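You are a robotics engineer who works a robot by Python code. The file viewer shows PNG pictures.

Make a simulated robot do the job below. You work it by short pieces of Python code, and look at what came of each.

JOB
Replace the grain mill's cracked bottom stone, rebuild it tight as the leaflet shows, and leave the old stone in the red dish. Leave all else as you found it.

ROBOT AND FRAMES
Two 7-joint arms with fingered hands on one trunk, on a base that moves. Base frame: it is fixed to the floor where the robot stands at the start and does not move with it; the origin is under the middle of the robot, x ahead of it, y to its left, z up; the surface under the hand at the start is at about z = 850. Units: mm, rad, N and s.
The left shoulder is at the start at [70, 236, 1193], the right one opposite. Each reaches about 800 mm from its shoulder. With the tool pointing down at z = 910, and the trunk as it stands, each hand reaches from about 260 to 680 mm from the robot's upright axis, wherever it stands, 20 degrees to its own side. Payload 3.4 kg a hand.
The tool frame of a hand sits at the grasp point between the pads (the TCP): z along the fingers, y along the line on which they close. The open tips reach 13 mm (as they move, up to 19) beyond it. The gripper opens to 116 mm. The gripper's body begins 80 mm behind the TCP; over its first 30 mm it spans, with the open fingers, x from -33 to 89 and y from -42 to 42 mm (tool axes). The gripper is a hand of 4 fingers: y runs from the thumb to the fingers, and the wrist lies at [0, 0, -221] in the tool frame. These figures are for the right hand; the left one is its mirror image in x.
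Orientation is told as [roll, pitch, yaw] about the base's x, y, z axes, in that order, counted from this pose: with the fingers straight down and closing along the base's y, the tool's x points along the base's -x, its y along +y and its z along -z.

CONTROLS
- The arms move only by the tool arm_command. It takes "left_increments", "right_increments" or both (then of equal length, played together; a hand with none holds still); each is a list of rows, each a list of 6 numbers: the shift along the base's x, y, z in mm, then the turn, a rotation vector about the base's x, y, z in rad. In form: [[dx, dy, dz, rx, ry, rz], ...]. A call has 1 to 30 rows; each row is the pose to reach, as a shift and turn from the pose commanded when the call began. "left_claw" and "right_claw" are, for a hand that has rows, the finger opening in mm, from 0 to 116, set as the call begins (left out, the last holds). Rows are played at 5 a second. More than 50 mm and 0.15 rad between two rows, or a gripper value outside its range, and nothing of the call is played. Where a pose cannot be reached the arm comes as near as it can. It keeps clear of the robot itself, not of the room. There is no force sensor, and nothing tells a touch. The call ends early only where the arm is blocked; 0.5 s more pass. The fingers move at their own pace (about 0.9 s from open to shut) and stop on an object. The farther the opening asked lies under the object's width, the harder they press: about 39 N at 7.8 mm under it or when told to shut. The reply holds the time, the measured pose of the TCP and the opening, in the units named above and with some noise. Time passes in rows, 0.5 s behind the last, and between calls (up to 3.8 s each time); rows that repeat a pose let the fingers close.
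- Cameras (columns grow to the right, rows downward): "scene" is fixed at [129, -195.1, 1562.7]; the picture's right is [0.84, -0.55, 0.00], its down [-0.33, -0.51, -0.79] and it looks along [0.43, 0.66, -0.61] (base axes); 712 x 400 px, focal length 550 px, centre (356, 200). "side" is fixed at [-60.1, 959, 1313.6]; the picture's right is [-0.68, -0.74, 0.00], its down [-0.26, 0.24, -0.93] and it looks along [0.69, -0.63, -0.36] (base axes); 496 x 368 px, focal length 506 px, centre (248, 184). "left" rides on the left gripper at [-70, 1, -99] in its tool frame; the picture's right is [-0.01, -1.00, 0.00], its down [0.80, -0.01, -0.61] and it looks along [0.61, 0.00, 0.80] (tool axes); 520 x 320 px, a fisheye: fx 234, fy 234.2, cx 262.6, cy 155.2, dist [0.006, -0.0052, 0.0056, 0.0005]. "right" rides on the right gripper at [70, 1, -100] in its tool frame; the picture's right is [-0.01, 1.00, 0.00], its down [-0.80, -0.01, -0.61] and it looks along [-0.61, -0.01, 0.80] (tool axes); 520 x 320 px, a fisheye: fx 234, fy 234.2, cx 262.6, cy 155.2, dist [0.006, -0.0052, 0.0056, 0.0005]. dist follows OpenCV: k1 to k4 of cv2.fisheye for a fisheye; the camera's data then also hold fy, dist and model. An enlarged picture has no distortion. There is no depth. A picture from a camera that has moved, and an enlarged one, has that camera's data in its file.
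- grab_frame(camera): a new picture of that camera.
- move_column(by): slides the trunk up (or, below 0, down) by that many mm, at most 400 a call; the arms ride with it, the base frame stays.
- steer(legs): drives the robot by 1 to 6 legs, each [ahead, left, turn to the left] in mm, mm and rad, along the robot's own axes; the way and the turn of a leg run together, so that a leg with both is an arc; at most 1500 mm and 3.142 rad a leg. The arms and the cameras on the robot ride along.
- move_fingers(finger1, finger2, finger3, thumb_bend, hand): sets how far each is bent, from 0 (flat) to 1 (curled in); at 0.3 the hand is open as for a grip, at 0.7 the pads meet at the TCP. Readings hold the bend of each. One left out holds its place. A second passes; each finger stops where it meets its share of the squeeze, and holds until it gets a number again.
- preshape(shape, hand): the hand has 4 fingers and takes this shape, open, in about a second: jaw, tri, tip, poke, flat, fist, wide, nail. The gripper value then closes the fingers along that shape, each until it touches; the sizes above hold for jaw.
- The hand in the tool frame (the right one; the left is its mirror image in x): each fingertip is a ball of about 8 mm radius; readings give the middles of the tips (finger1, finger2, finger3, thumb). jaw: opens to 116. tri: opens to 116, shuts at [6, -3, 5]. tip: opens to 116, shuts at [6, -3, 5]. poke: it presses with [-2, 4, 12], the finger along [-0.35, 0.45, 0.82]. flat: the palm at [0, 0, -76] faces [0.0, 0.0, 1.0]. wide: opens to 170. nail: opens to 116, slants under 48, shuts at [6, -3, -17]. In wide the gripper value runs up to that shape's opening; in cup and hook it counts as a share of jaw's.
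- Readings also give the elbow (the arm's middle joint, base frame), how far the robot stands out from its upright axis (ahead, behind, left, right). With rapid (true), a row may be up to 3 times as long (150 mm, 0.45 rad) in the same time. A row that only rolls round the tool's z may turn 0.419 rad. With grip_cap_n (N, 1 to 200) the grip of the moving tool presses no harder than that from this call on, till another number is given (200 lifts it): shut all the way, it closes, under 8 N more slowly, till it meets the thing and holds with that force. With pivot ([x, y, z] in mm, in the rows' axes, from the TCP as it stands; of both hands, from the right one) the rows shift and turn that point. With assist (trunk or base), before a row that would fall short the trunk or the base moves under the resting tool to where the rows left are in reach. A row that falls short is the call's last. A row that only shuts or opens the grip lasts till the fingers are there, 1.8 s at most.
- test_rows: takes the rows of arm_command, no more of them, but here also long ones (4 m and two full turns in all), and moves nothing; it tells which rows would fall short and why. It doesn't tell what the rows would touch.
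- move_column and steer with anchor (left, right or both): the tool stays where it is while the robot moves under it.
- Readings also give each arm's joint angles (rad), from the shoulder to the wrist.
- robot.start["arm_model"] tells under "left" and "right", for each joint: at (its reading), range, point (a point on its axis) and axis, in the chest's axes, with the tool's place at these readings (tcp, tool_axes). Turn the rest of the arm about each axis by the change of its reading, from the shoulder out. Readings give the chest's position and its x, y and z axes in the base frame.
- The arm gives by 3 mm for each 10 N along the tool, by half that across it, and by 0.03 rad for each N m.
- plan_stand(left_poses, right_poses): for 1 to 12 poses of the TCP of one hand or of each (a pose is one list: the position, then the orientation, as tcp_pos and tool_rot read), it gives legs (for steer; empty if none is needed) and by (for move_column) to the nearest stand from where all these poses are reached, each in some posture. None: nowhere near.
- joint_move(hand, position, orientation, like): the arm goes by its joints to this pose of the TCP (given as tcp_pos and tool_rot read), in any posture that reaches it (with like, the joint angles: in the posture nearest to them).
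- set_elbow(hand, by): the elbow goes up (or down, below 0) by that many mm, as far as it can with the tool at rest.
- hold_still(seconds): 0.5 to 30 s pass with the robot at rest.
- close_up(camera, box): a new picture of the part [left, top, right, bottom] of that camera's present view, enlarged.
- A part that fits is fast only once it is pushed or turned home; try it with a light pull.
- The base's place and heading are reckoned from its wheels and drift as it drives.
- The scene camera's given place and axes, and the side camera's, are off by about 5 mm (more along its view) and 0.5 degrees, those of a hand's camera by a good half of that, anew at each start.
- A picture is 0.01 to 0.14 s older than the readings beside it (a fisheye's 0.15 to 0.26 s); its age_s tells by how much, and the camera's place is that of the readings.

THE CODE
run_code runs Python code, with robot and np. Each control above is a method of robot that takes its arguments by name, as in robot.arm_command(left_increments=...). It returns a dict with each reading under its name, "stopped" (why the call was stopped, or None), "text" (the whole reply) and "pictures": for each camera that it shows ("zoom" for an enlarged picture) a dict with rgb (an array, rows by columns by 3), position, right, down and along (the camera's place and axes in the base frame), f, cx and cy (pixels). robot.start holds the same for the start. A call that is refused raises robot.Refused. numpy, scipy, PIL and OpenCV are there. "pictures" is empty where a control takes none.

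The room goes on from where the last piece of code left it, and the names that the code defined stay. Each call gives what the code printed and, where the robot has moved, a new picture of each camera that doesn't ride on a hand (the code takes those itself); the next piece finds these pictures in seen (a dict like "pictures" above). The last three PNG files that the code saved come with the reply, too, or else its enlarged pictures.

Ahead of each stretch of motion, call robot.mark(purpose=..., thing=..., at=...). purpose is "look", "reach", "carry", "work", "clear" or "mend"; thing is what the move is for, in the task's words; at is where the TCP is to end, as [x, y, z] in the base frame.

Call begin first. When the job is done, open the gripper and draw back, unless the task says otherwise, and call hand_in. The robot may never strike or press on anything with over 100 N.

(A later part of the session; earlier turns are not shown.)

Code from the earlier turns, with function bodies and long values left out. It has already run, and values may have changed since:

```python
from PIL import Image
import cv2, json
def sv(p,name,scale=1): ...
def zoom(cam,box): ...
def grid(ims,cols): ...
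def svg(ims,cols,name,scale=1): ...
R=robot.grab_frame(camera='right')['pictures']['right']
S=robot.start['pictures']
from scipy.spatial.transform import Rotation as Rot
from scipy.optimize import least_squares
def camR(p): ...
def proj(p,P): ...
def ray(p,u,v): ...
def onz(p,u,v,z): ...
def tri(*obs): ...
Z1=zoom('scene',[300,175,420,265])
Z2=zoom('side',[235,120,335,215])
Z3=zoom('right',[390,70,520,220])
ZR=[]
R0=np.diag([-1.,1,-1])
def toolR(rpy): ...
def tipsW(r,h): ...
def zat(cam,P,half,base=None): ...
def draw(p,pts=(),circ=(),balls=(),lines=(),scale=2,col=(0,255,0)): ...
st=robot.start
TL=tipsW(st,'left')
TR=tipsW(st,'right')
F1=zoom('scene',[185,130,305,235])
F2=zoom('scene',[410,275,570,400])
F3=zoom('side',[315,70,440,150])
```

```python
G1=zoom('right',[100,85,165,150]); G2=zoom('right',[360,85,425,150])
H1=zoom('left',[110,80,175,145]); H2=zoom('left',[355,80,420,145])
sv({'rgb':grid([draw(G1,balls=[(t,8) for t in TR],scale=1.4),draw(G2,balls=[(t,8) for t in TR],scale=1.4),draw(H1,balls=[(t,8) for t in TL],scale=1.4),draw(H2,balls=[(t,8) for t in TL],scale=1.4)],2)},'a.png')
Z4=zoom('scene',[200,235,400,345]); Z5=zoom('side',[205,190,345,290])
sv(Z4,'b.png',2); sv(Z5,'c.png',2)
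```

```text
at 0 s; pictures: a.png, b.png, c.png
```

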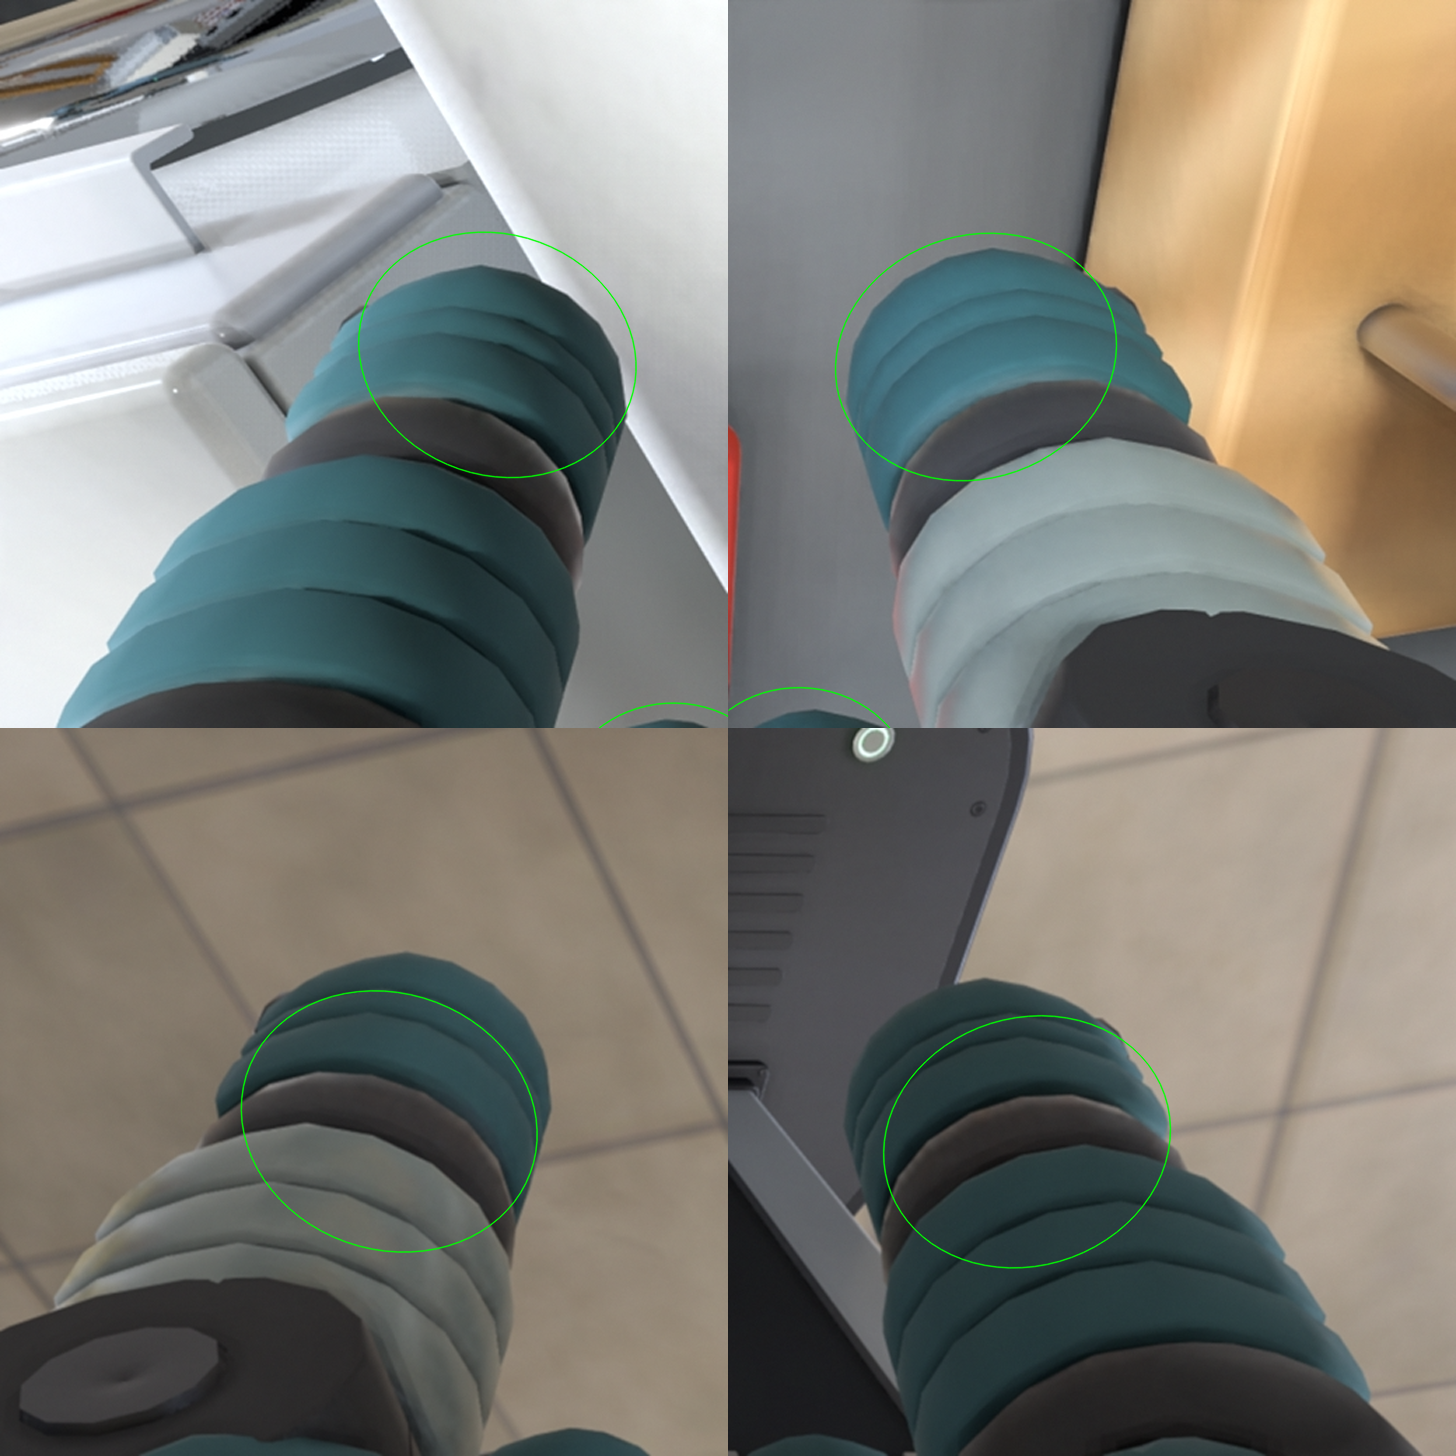

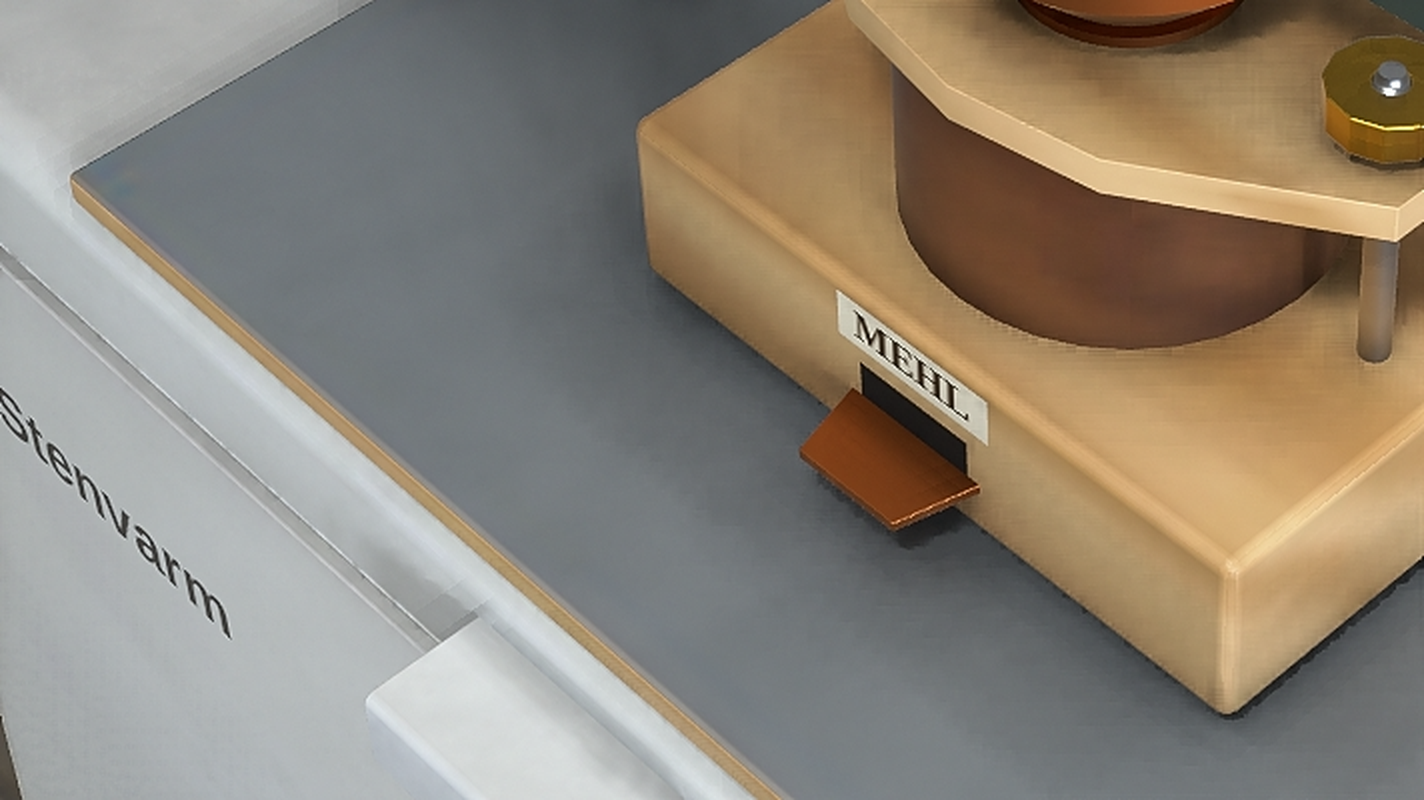

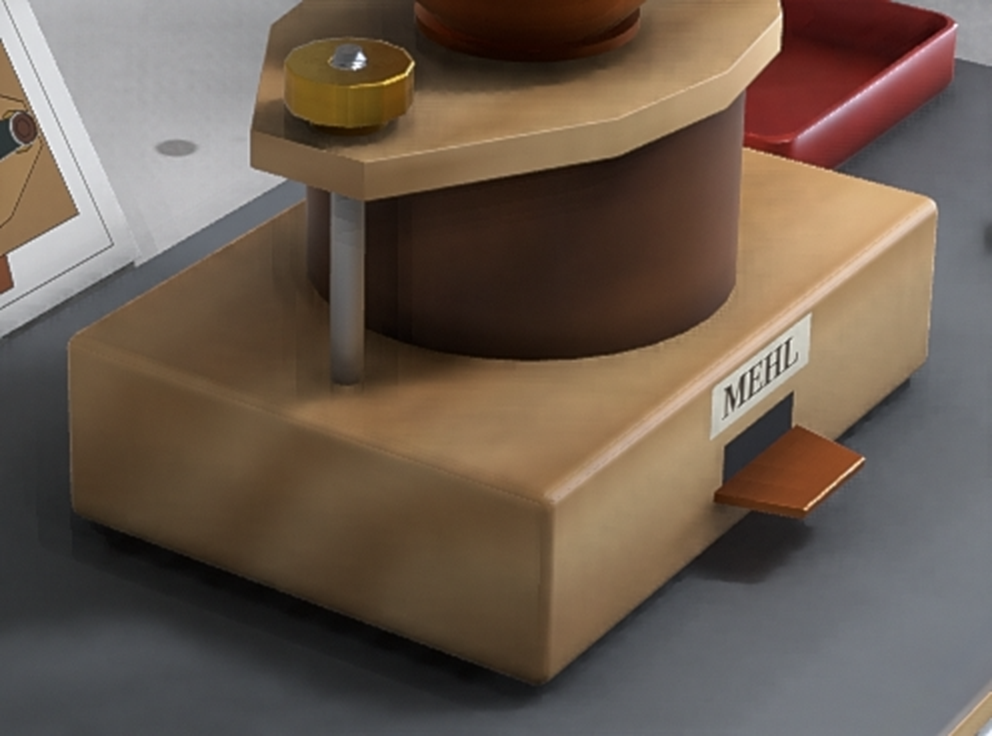

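```python
print('mat FL',onz(Z4,72/2,174/2,856))
A1=zoom('side',[255,335,300,368]); A2=zoom('side',[390,200,435,233]); A3=zoom('side',[340,200,390,237]); A4=zoom('side',[110,268,155,301])
svg([z['rgb'] for z in (A1,A2,A3,A4)],2,'a.png',1.5)
B1=zoom('left',[130,35,170,75]); B2=zoom('right',[220,5,260,45]); B3=zoom('right',[430,30,470,70]); B4=zoom('right',[260,165,300,205])
svg([z['rgb'] for z in (B1,B2,B3,B4)],2,'b.png',1.5)
C1=zoom('scene',[380,345,470,400]); C2=zoom('scene',[500,300,590,350])
svg([z['rgb'] for z in (C1,C2)],2,'c.png',1)
```

```text
mat FL [305.69  569.443 856.   ]
at 0 s; pictures: a.png, b.png, c.png
```

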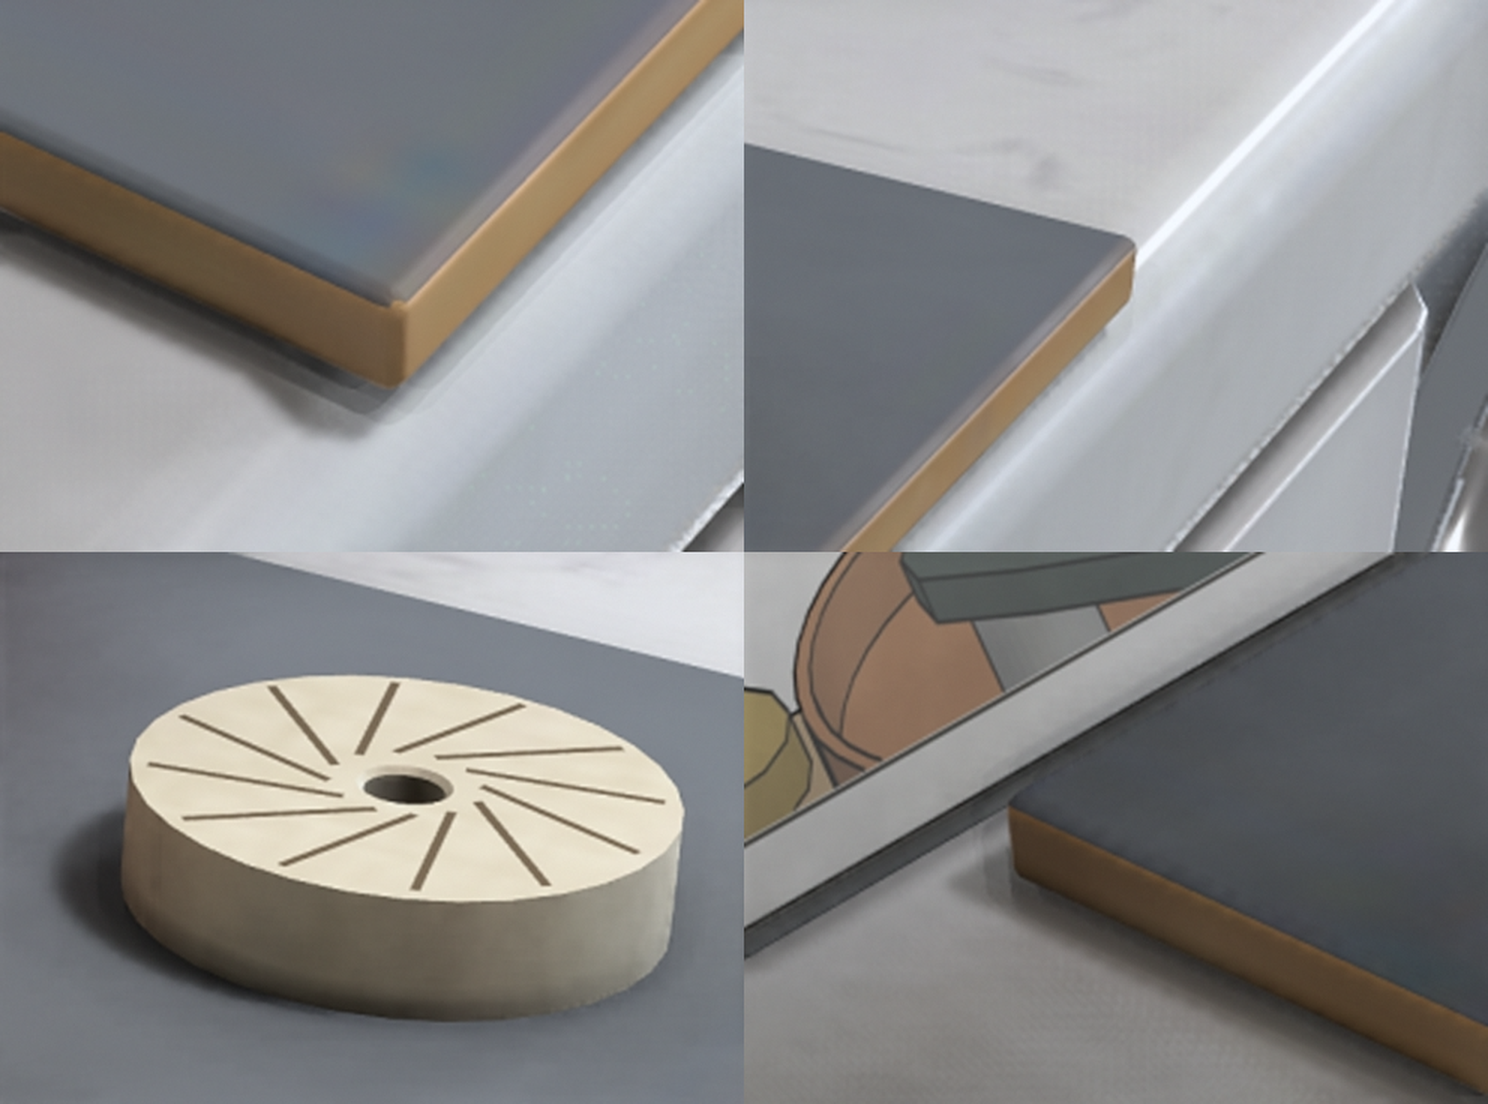

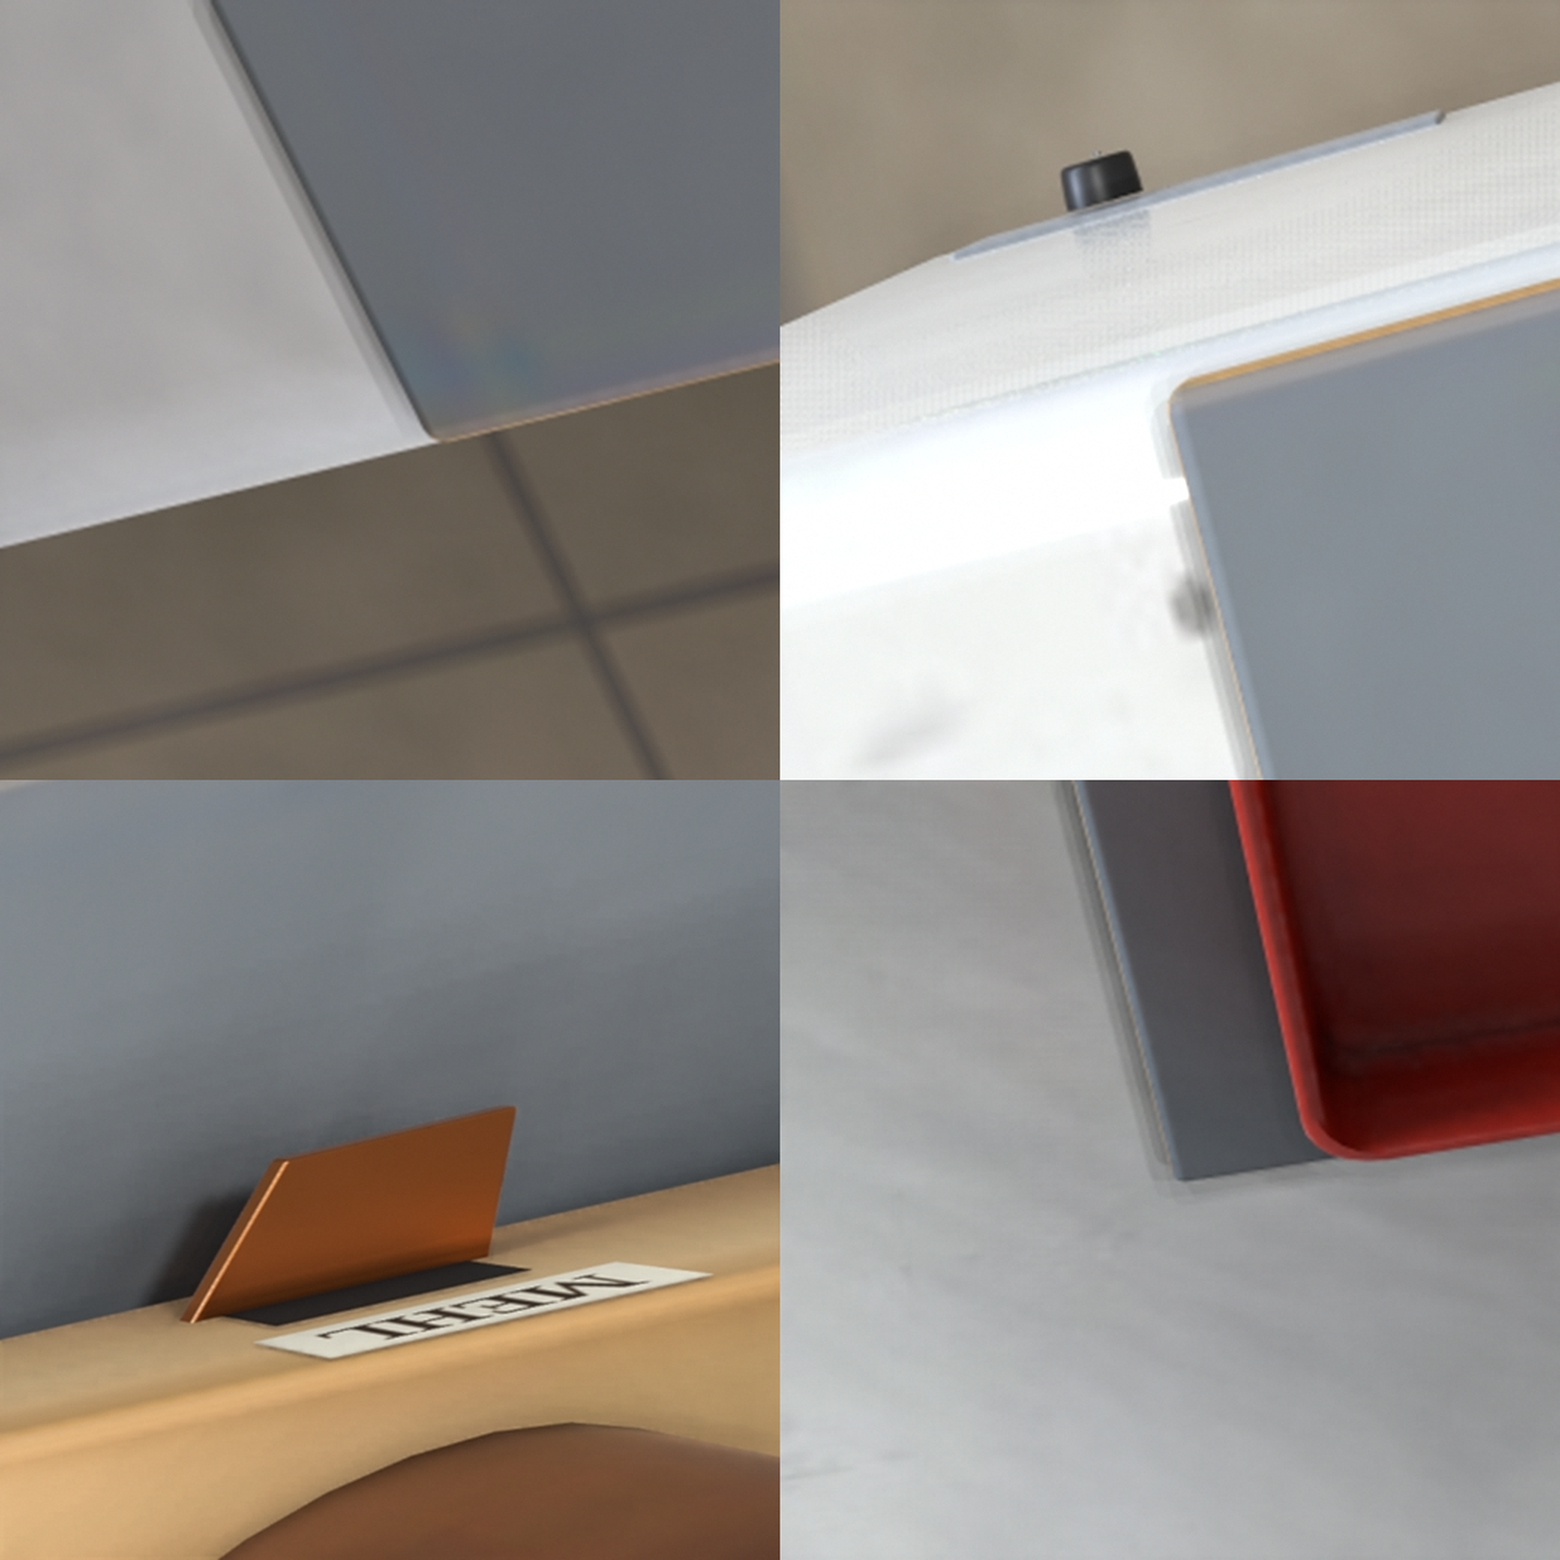

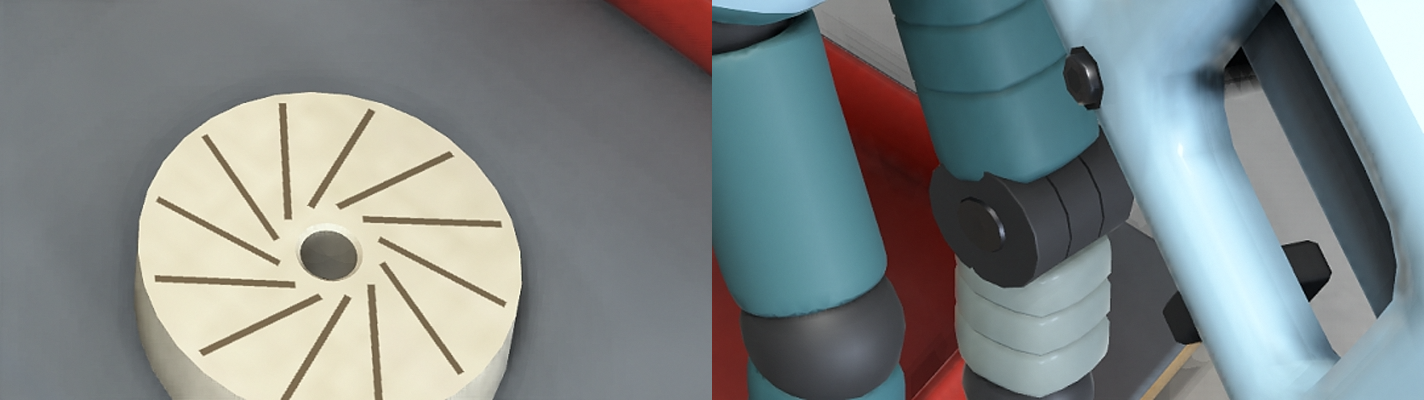

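```python
OBS=[]; KNOWN={}
def ob(name,cam,p,u,v,s=2,sig=0.4,off=(0,0)):
    # sig in mm at the point
    OBS.append((name,cam,{k:w for k,w in p.items() if k!='rgb'},(u-off[0])/s,(v-off[1])/s,sig))
for i in range(4): KNOWN['TL%d'%i]=(TL[i],0.7); KNOWN['TR%d'%i]=(TR[i],0.7)
for n,u,v in [('TL1',417,270),('TL2',723,668),('TL3',940,587)]: ob(n,'scene',F1,u,v,sig=0.8)
for n,u,v in [('TR0',338,141),('TR1',497,62),('TR2',1034,560),('TR3',870,667)]: ob(n,'scene',F2,u,v,sig=0.8)
for n,u,v in [('TL0',170,504),('TL1',357,548),('TL2',786,418),('TL3',610,385),('TR1',462,430),('TR0',597,458),('TR3',876,374)]: ob(n,'side',F3,u,v,sig=1.0)
ob('TR3','right',G1,488,385,1.4,0.6); ob('TR0','right',G2,985,372,1.4,0.6,(728,0))
ob('TL0','left',H1,405,1082,1.4,0.6,(0,728)); ob('TL3','left',H2,988,1103,1.4,0.6,(728,728))
for n,a,b in [('knob',(704,112),(461,200)),('studL',(405,213),(257,581)),('handle',(1091,302),(655,83)),('plA',(287,291),(276,705)),('crA',(599,234),(496,333)),('crB',(1084,533),(699,234)),('plB',(343,512),(553,657)),('plC',(474,631),(672,604)),('plD',(664,722),(731,545)),('plE',(1036,783),(715,445))]:
    ob(n,'scene',Z1,*a); ob(n,'side',Z2,*b)
ob('studR','scene',Z1,1028,607); ob('studR','right',ZR[0],415,444,1.4)
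ob('plE','right',ZR[0],165,264,1.4); ob('plF','right',ZR[0],77,489,1.4); ob('plF','scene',Z1,1157,693); ob('crB','right',ZR[0],549,612,1.4)
ob('stone','right',ZR[1],1066,396,1.4,off=(728,0)); ob('stone','scene',C1,330,251,1); ob('stone','side',A3,407,783,1.5,off=(0,552))
ob('matFL','scene',Z4,72,175); ob('matFL','side',A1,398,302,1.5,0.6); ob('matFL','left',B1,435,439,1.5,0.6)
ob('matFR','side',A2,1133,243,1.5,0.7,(744,0)); ob('matFR','right',B2,1175,392,1.5,0.7,(780,0))
ob('matBL','side',A4,1010,805,1.5,0.7,(744,552)); ob('matBL','scene',Z1,439,134,2,0.7)
ob('matBR','right',B4,1180,1179,1.5,0.7,(780,780))
for n,a,b,c in [('lab1',(836,290),(711,388),(713,1275)),('lab2',(987,403),(811,313),(330,1359)),('lab3',(988,445),(809,364),(253,1343)),('lab4',(839,333),(710,440),(616,1262)),('sp1',(800,451),(805,510),(515,1108)),('sp2',(894,526),(864,457),(288,1160))]:
    ob(n,'scene',Z4,*a); ob(n,'side',Z5,*b); ob(n,'right',B3,*c,1.5,0.4,(0,780))
LEVEL=[['plA','plB','plC','plD','plE','plF'],['studL','studR'],['matFL','matFR','matBL','matBR'],['crA','crB']][:3]
CAMS=['scene','side','left','right']
COR={c:np.zeros(6) for c in CAMS}
def cor(p,cam,c=None):
    c=COR[cam] if c is None else c
    M=camR(p); U,_,Vt=np.linalg.svd(M); M=U@Vt
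    q=dict(p); q['position']=p['position']+M.T@c[:3]
    M2=Rot.from_rotvec(c[3:]).as_matrix().T@M
    q['right'],q['down'],q['along']=M2
    return q
PT={}
def solveBA(verbose=True,extra=None):
    names=sorted({o[0] for o in OBS})
    x0=[]
    for n in names:
        if n in KNOWN: x0.append(KNOWN[n][0]); continue
        if n in PT: x0.append(PT[n]); continue
        oo=[(cor(o[2],o[1]),o[3],o[4]) for o in OBS if o[0]==n]
        x0.append(tri(*oo)[0] if len(oo)>1 else onz(*oo[0],856))
    x0=np.r_[np.concatenate([COR[c] for c in CAMS]),np.concatenate(x0)]
    rays=[camR(cor(o[2],o[1],np.zeros(6)))@ray(cor(o[2],o[1],np.zeros(6)),o[3],o[4]) for o in OBS]
    M0=[camR(cor(o[2],o[1],np.zeros(6))) for o in OBS]
    def res(x,detail=False):
        C={c:x[6*i:6*i+6] for i,c in enumerate(CAMS)}; P={n:x[24+3*i:27+3*i] for i,n in enumerate(names)}
        RC={c:Rot.from_rotvec(C[c][3:]).as_matrix() for c in CAMS}
        r=[]; det=[]
        for o,d,M in zip(OBS,rays,M0):
            q=M@(P[o[0]]-o[2]['position'])-C[o[1]][:3]; dd=RC[o[1]]@d
            e=q-dd*(q@dd); r.append(e/o[5]); det.append((o[0],o[1],round(float(np.linalg.norm(e)),2)))
        for c in CAMS:
            sp,sr=(4,0.007) if c in('scene','side') else (2,0.004)
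            r.append(C[c][:3]/np.array([sp,sp,sp*1.5])); r.append(C[c][3:]/sr)
        for n,(K,s) in KNOWN.items():
            if n in P: r.append((P[n]-K)/s)
        for g in LEVEL:
            z=np.array([P[n][2] for n in g]); r.append((z-z.mean())/0.3)
        if extra: r.append(np.atleast_1d(extra(P)))
        if detail: return C,P,det
        return np.concatenate(r)
    s=least_squares(res,x0,loss='soft_l1',f_scale=2,x_scale='jac')
    C,P,det=res(s.x,True); COR.update(C); PT.update(P)
    if verbose:
        for c in CAMS: print(c,COR[c][:3],np.degrees(COR[c][3:]))
        print([d for d in det if d[2]>0.6])
    return s
s=solveBA()
for n in PT: print(n,PT[n].round(1))
```

```text
scene [6.756 0.898 5.353] [ 0.21   0.046 -0.314]
side [-0.601  2.04  -7.188] [-0.009 -0.259 -0.139]
left [ 0.576  2.847 -1.841] [-0.012  0.041  0.079]
right [ 0.451 -2.093  2.022] [-0.183 -0.2   -0.176]
[('TL2', 'side', 0.9), ('TR0', 'side', 0.94), ('crA', 'scene', 0.75), ('crA', 'side', 0.68), ('plB', 'scene', 0.68)]
TL0 [ 342.9  431.9 1141.4]
TL1 [ 304.4  432.3 1141.5]
TL2 [ 304.3  300.  1141.4]
TL3 [ 342.7  300.3 1141.3]
TR0 [ 452.6  124.5 1077.4]
TR1 [ 490.3  124.1 1077.3]
TR2 [ 490.3   -7.2 1077.6]
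TR3 [ 452.7   -7.5 1077.2]
crA [ 491.8  372.7 1040.3]
crB [ 521.3  270.6 1034. ]
handle [ 527.9  281.3 1072. ]
knob [ 509.2  365.9 1064.6]
lab1 [435.3 375.6 910.9]
lab2 [446.  326.6 910.8]
lab3 [445.9 326.7 896.8]
lab4 [435.3 375.4 896.9]
matBL [605.5 626.6 859. ]
matBR [722.2  91.  859. ]
matFL [313.8 562.8 859.1]
matFR [430.4  27.2 859. ]
plA [473.4 454.8 981.7]
plB [451.1 394.2 981.6]
plC [453.9 353.5 981.8]
plD [469.1 316.2 981.6]
plE [514.  269.7 981.8]
plF [544.9 276.6 981.7]
sp1 [416.2 361.6 880.6]
sp2 [423.  330.6 880.7]
stone [471.  142.5 878.3]
studL [ 492.7  442.4 1000.2]
studR [ 526.   289.9 1000.2]
at 0 s; pictures: none, as the robot has not moved
```

```python
C0=(PT['studL']+PT['studR'])/2; dv=PT['studL']-PT['studR']; dv[2]=0; print(np.linalg.norm(dv)); dv/=np.linalg.norm(dv); du=np.array([dv[1],-dv[0],0]); PSI=np.arctan2(du[1],du[0]); print(C0,np.degrees(PSI))
def W(u,v,z): return np.array([C0[0],C0[1],0])+u*du+v*dv+np.array([0,0,z])
def M(P): d=np.array(P)-[C0[0],C0[1],0]; return np.array([d@du,d@dv,d[2]])
for n in PT:
    if n[0]!='T': print(n,M(PT[n]).round(1))
z1=cor(Z1,'scene'); z2=cor(Z2,'side'); z4=cor(Z4,'scene'); z5=cor(Z5,'side'); f2=cor(F2,'scene')
def axis_fit(p,u,v,c):
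    # point on the silhouette extreme (left/right) -> radius and z about vertical axis c
    d=ray(p,u,v); o=p['position']; t=((np.array(c[:2])-o[:2])@d[:2])/(d[:2]@d[:2]); P=o+t*d
    return round(float(np.linalg.norm(P[:2]-c[:2])),1),round(float(P[2]),1)
for n,u,v in [('knob L top',389,220),('knob L bot',389,268),('knob R top',534,218),('knob R bot',533,266),('collar L',401,297),('collar R',518,297),('collar Rb',518,309),('sleeve L',405,380),('sleeve R',509,380),('hop L',247,385),('hop Lb',247,440),('hop R',666,385),('hop Rb',665,440),('foot L',330,537),('foot Lb',331,551),('foot R',577,551)]:
    print(n,axis_fit(z2,u/2,v/2,C0))
for n,u,v in [('nut L',187,597),('nut Lb',188,640),('nut R',330,595),('nut Rb',329,638),('stud',236,594),('stud R',277,594)]:
    print(n,axis_fit(z2,u/2,v/2,PT['studL']))
for n,u,v in [('cas L',308,275),('cas R',737,275)]: print(n,axis_fit(z5,u/2,v/2,C0))
for n,u,v in [('stud L',332,376),('stud R',363,376)]: print(n,axis_fit(z5,u/2,v/2,PT['studL']))
a3=cor(A3,'side')
for n,u,v in [('st L',131,760),('st Lb',122,880),('st R',684,815),('st Rb',672,935),('hole',363,788),('hole',446,790)]: print(n,axis_fit(a3,u/1.5,(v-552)/1.5,PT['stone']))
print('base FL',M(tri((z4,643/2,126/2),(z5,549/2,503/2))[0]),'FR',M(tri((z4,1229/2,567/2),(z5,936/2,205/2))[0]))
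print('base BL',M(onz(z5,72/2,340/2,915)))
for n,u,v in [('dish FL',412,297),('dish BL',650,78),('dish FR',812,590)]: print(n,M(onz(f2,u/2,v/2,880)))
r_=cor(R,'right')
for u,v in [(1201,190),(1315,170),(1217,275),(1320,256)]: print(M(onz(r_,(u-780)/1.5,v/1.5,880)))
```

```text
156.08105369394693
[ 509.365  366.176 1000.187] 12.341611232548809
crA [ -15.8   10.1 1040.3]
crB [  -8.8  -96.  1034. ]
handle [  -0.   -86.9 1072. ]
knob [  -0.2   -0.2 1064.6]
lab1 [-70.3  25.  910.9]
lab2 [-70.4 -25.2 910.8]
lab3 [-70.4 -25.  896.8]
lab4 [-70.4  24.9 896.9]
matBL [149.6 233.9 859. ]
matBR [ 149.1 -314.3  859. ]
matFL [-149.   233.9  859.1]
matFR [-149.6 -314.2  859. ]
plA [-16.2  94.3 981.7]
plB [-50.9  39.8 981.6]
plC [-56.9  -0.6 981.8]
plD [-50.  -40.2 981.6]
plE [-16.1 -95.3 981.8]
plF [ 15.6 -95.2 981.7]
sp1 [-92.   15.5 880.6]
sp2 [-91.9 -16.3 880.7]
stone [ -85.3 -210.3  878.3]
studL [  -0.    78.  1000.2]
studR [  -0.   -78.  1000.2]
knob L top (15.5, 1059.8)
knob L bot (15.3, 1048.7)
knob R top (16.4, 1061.0)
knob R bot (16.5, 1049.9)
collar L (12.5, 1042.0)
collar R (13.4, 1042.6)
collar Rb (13.5, 1039.8)
sleeve L (11.3, 1022.5)
sleeve R (12.0, 1023.0)
hop L (46.7, 1021.3)
hop Lb (46.6, 1008.1)
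hop R (46.9, 1023.6)
hop Rb (47.2, 1010.5)
foot L (27.6, 984.5)
foot Lb (27.3, 981.0)
foot R (28.5, 982.6)
nut L (14.7, 996.5)
nut Lb (14.5, 986.7)
nut R (15.5, 997.2)
nut Rb (15.4, 987.3)
stud (4.3, 997.2)
stud R (4.3, 997.2)
cas L (54.1, 911.4)
cas R (55.2, 915.1)
stud L (3.4, 915.7)
stud R (4.1, 915.8)
st L (37.5, 878.0)
st Lb (37.5, 859.5)
st R (37.3, 878.3)
st Rb (37.5, 860.1)
hole (5.8, 876.8)
hole (5.4, 877.8)
base FL [-68.297  97.065 912.8  ] FR [-68.941 -97.699 913.2  ]
base BL [ 66.123 100.156 915.   ]
dish FL [  19.911 -168.107  880.   ]
dish BL [ 122.845 -167.35   880.   ]
dish FR [  16.316 -284.663  880.   ]
[   6.094 -290.989  880.   ]
[   5.775 -173.763  880.   ]
[ 125.351 -292.637  880.   ]
[ 124.661 -165.032  880.   ]
at 0 s; pictures: none, as the robot has not moved
```

```python
svg([zoom('scene',b)['rgb'] for b in ([428,100,488,134],[430,118,490,152],[300,105,360,139],[335,118,395,152])],2,'a.png')
K1=zoom('side',[262,125,322,170]); K2=zoom('scene',[340,180,420,225])
sv(K1,'b.png',2.5); sv(K2,'c.png',2)
```

```text
at 0 s; pictures: a.png, b.png, c.png
```

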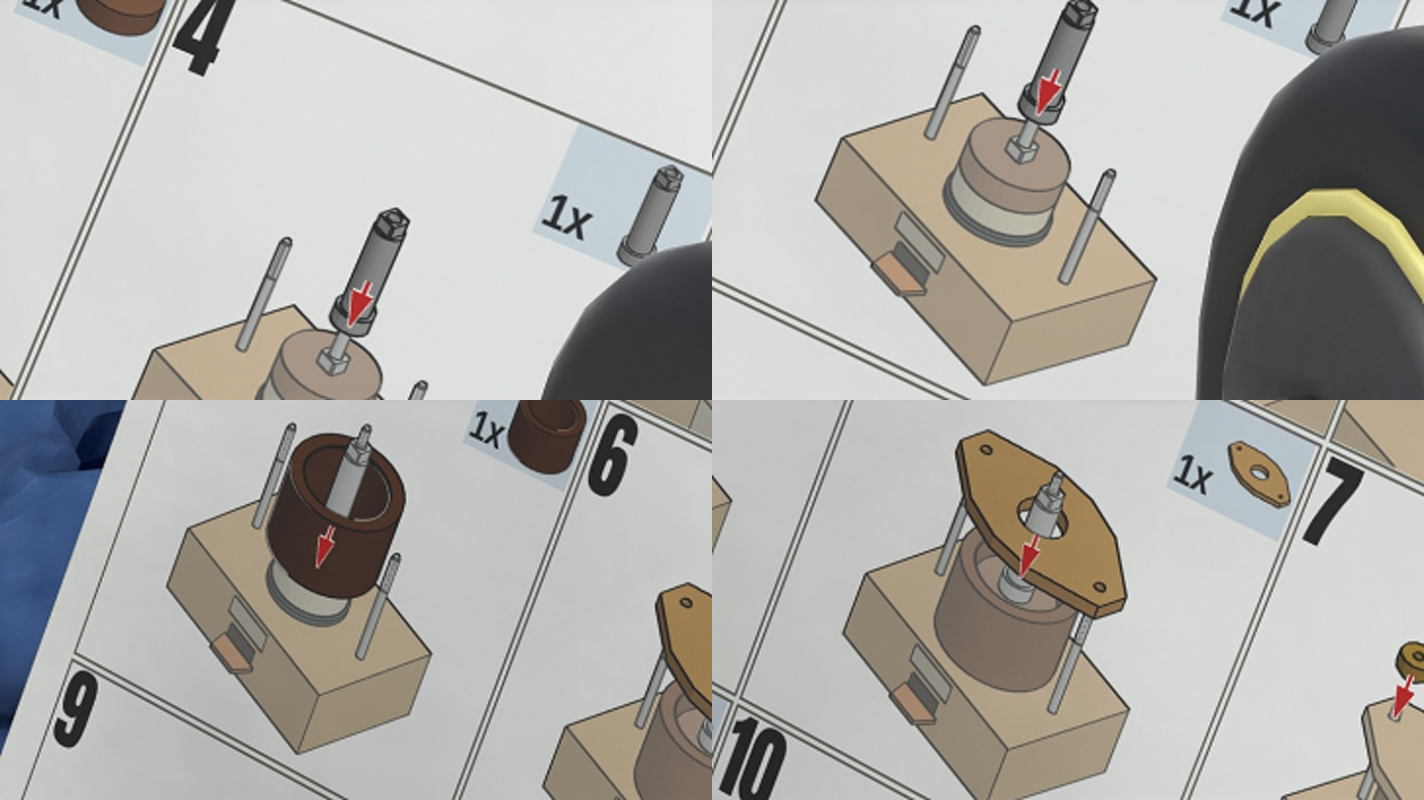

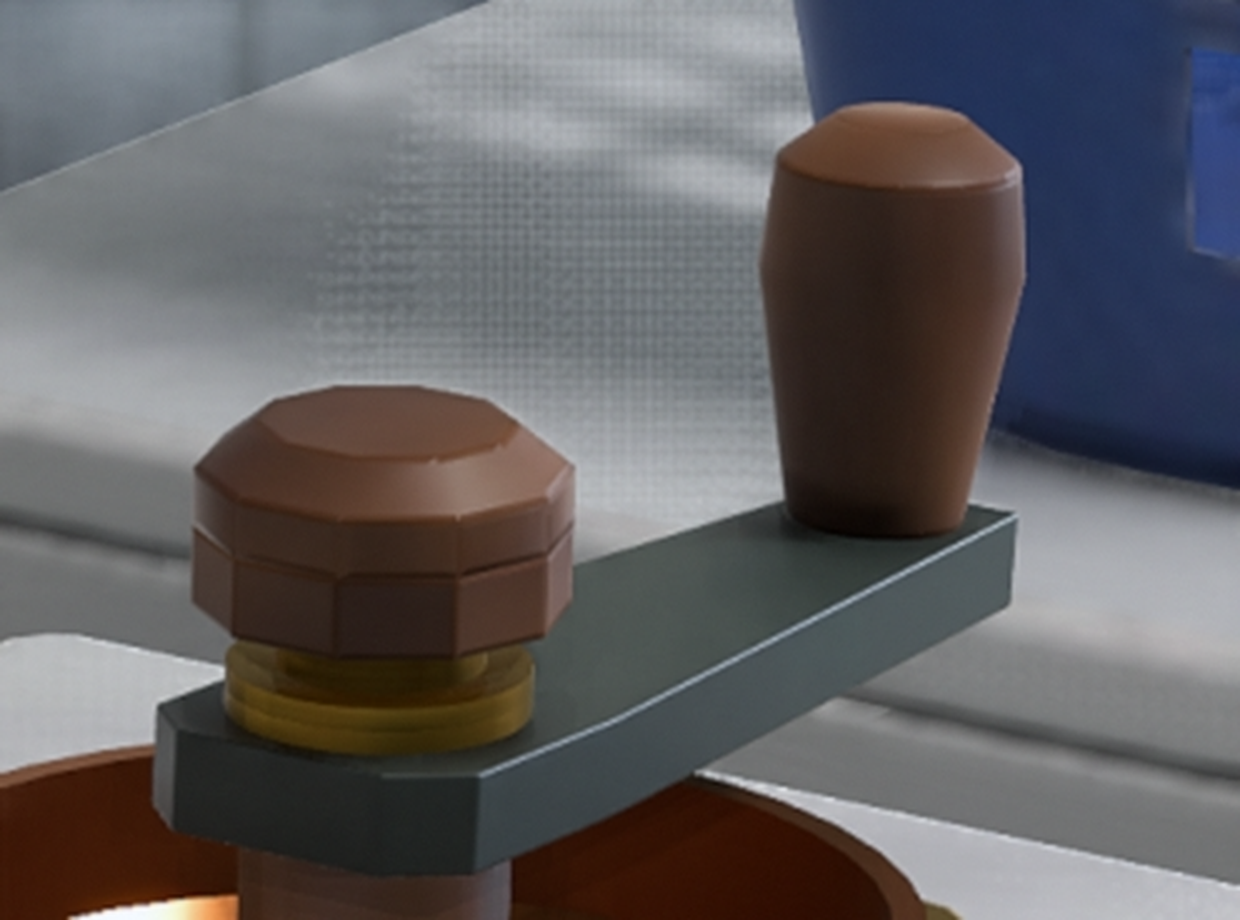

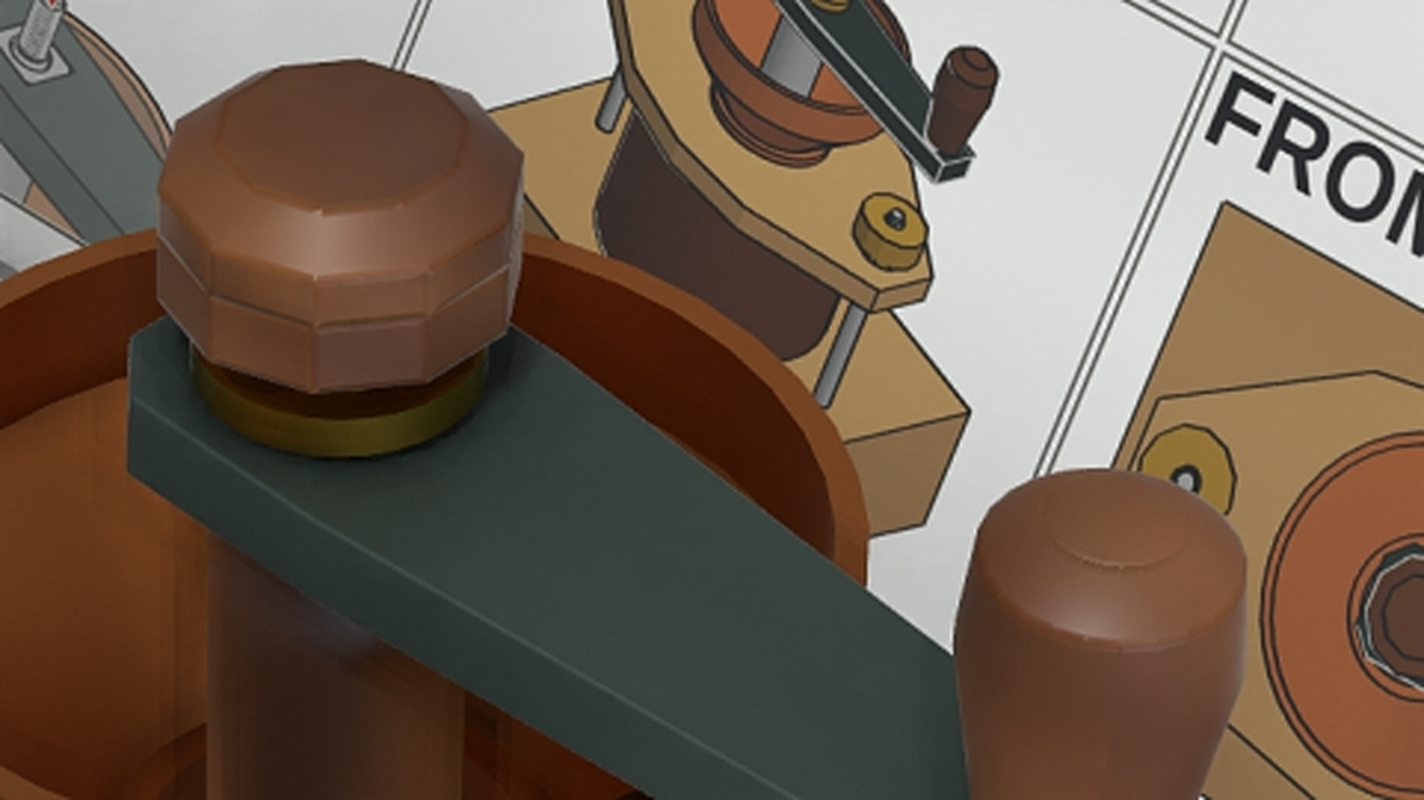

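```python
N1=zoom('scene',[150,40,330,235]); N2=zoom('side',[300,0,460,150])
def tgrid(p,r,h,pts,scale=2):
    Rm=toolR(r[h+'_tool_rot']); T=np.array(r[h+'_tcp_pos'])
    return [T+Rm@np.array(q) for q in pts]
n1=cor(N1,'scene'); n2=cor(N2,'side')
box=[[-33,-42,-76],[33,-42,-76],[33,42,-76],[-33,42,-76],[-33,-42,-76]]
sv({'rgb':draw(n1,lines=[tgrid(n1,st,'left',box)],pts=tgrid(n1,st,'left',[[0,0,0],[-70,1,-99],[0,0,-221]]),balls=[(t,8) for t in TL],scale=2.5)},'a.png')
sv({'rgb':draw(n2,lines=[tgrid(n1,st,'left',box)],pts=tgrid(n1,st,'left',[[0,0,0],[-70,1,-99],[0,0,-221]]),balls=[(t,8) for t in TL],scale=3)},'b.png')
```

```text
at 0 s; pictures: a.png, b.png
```

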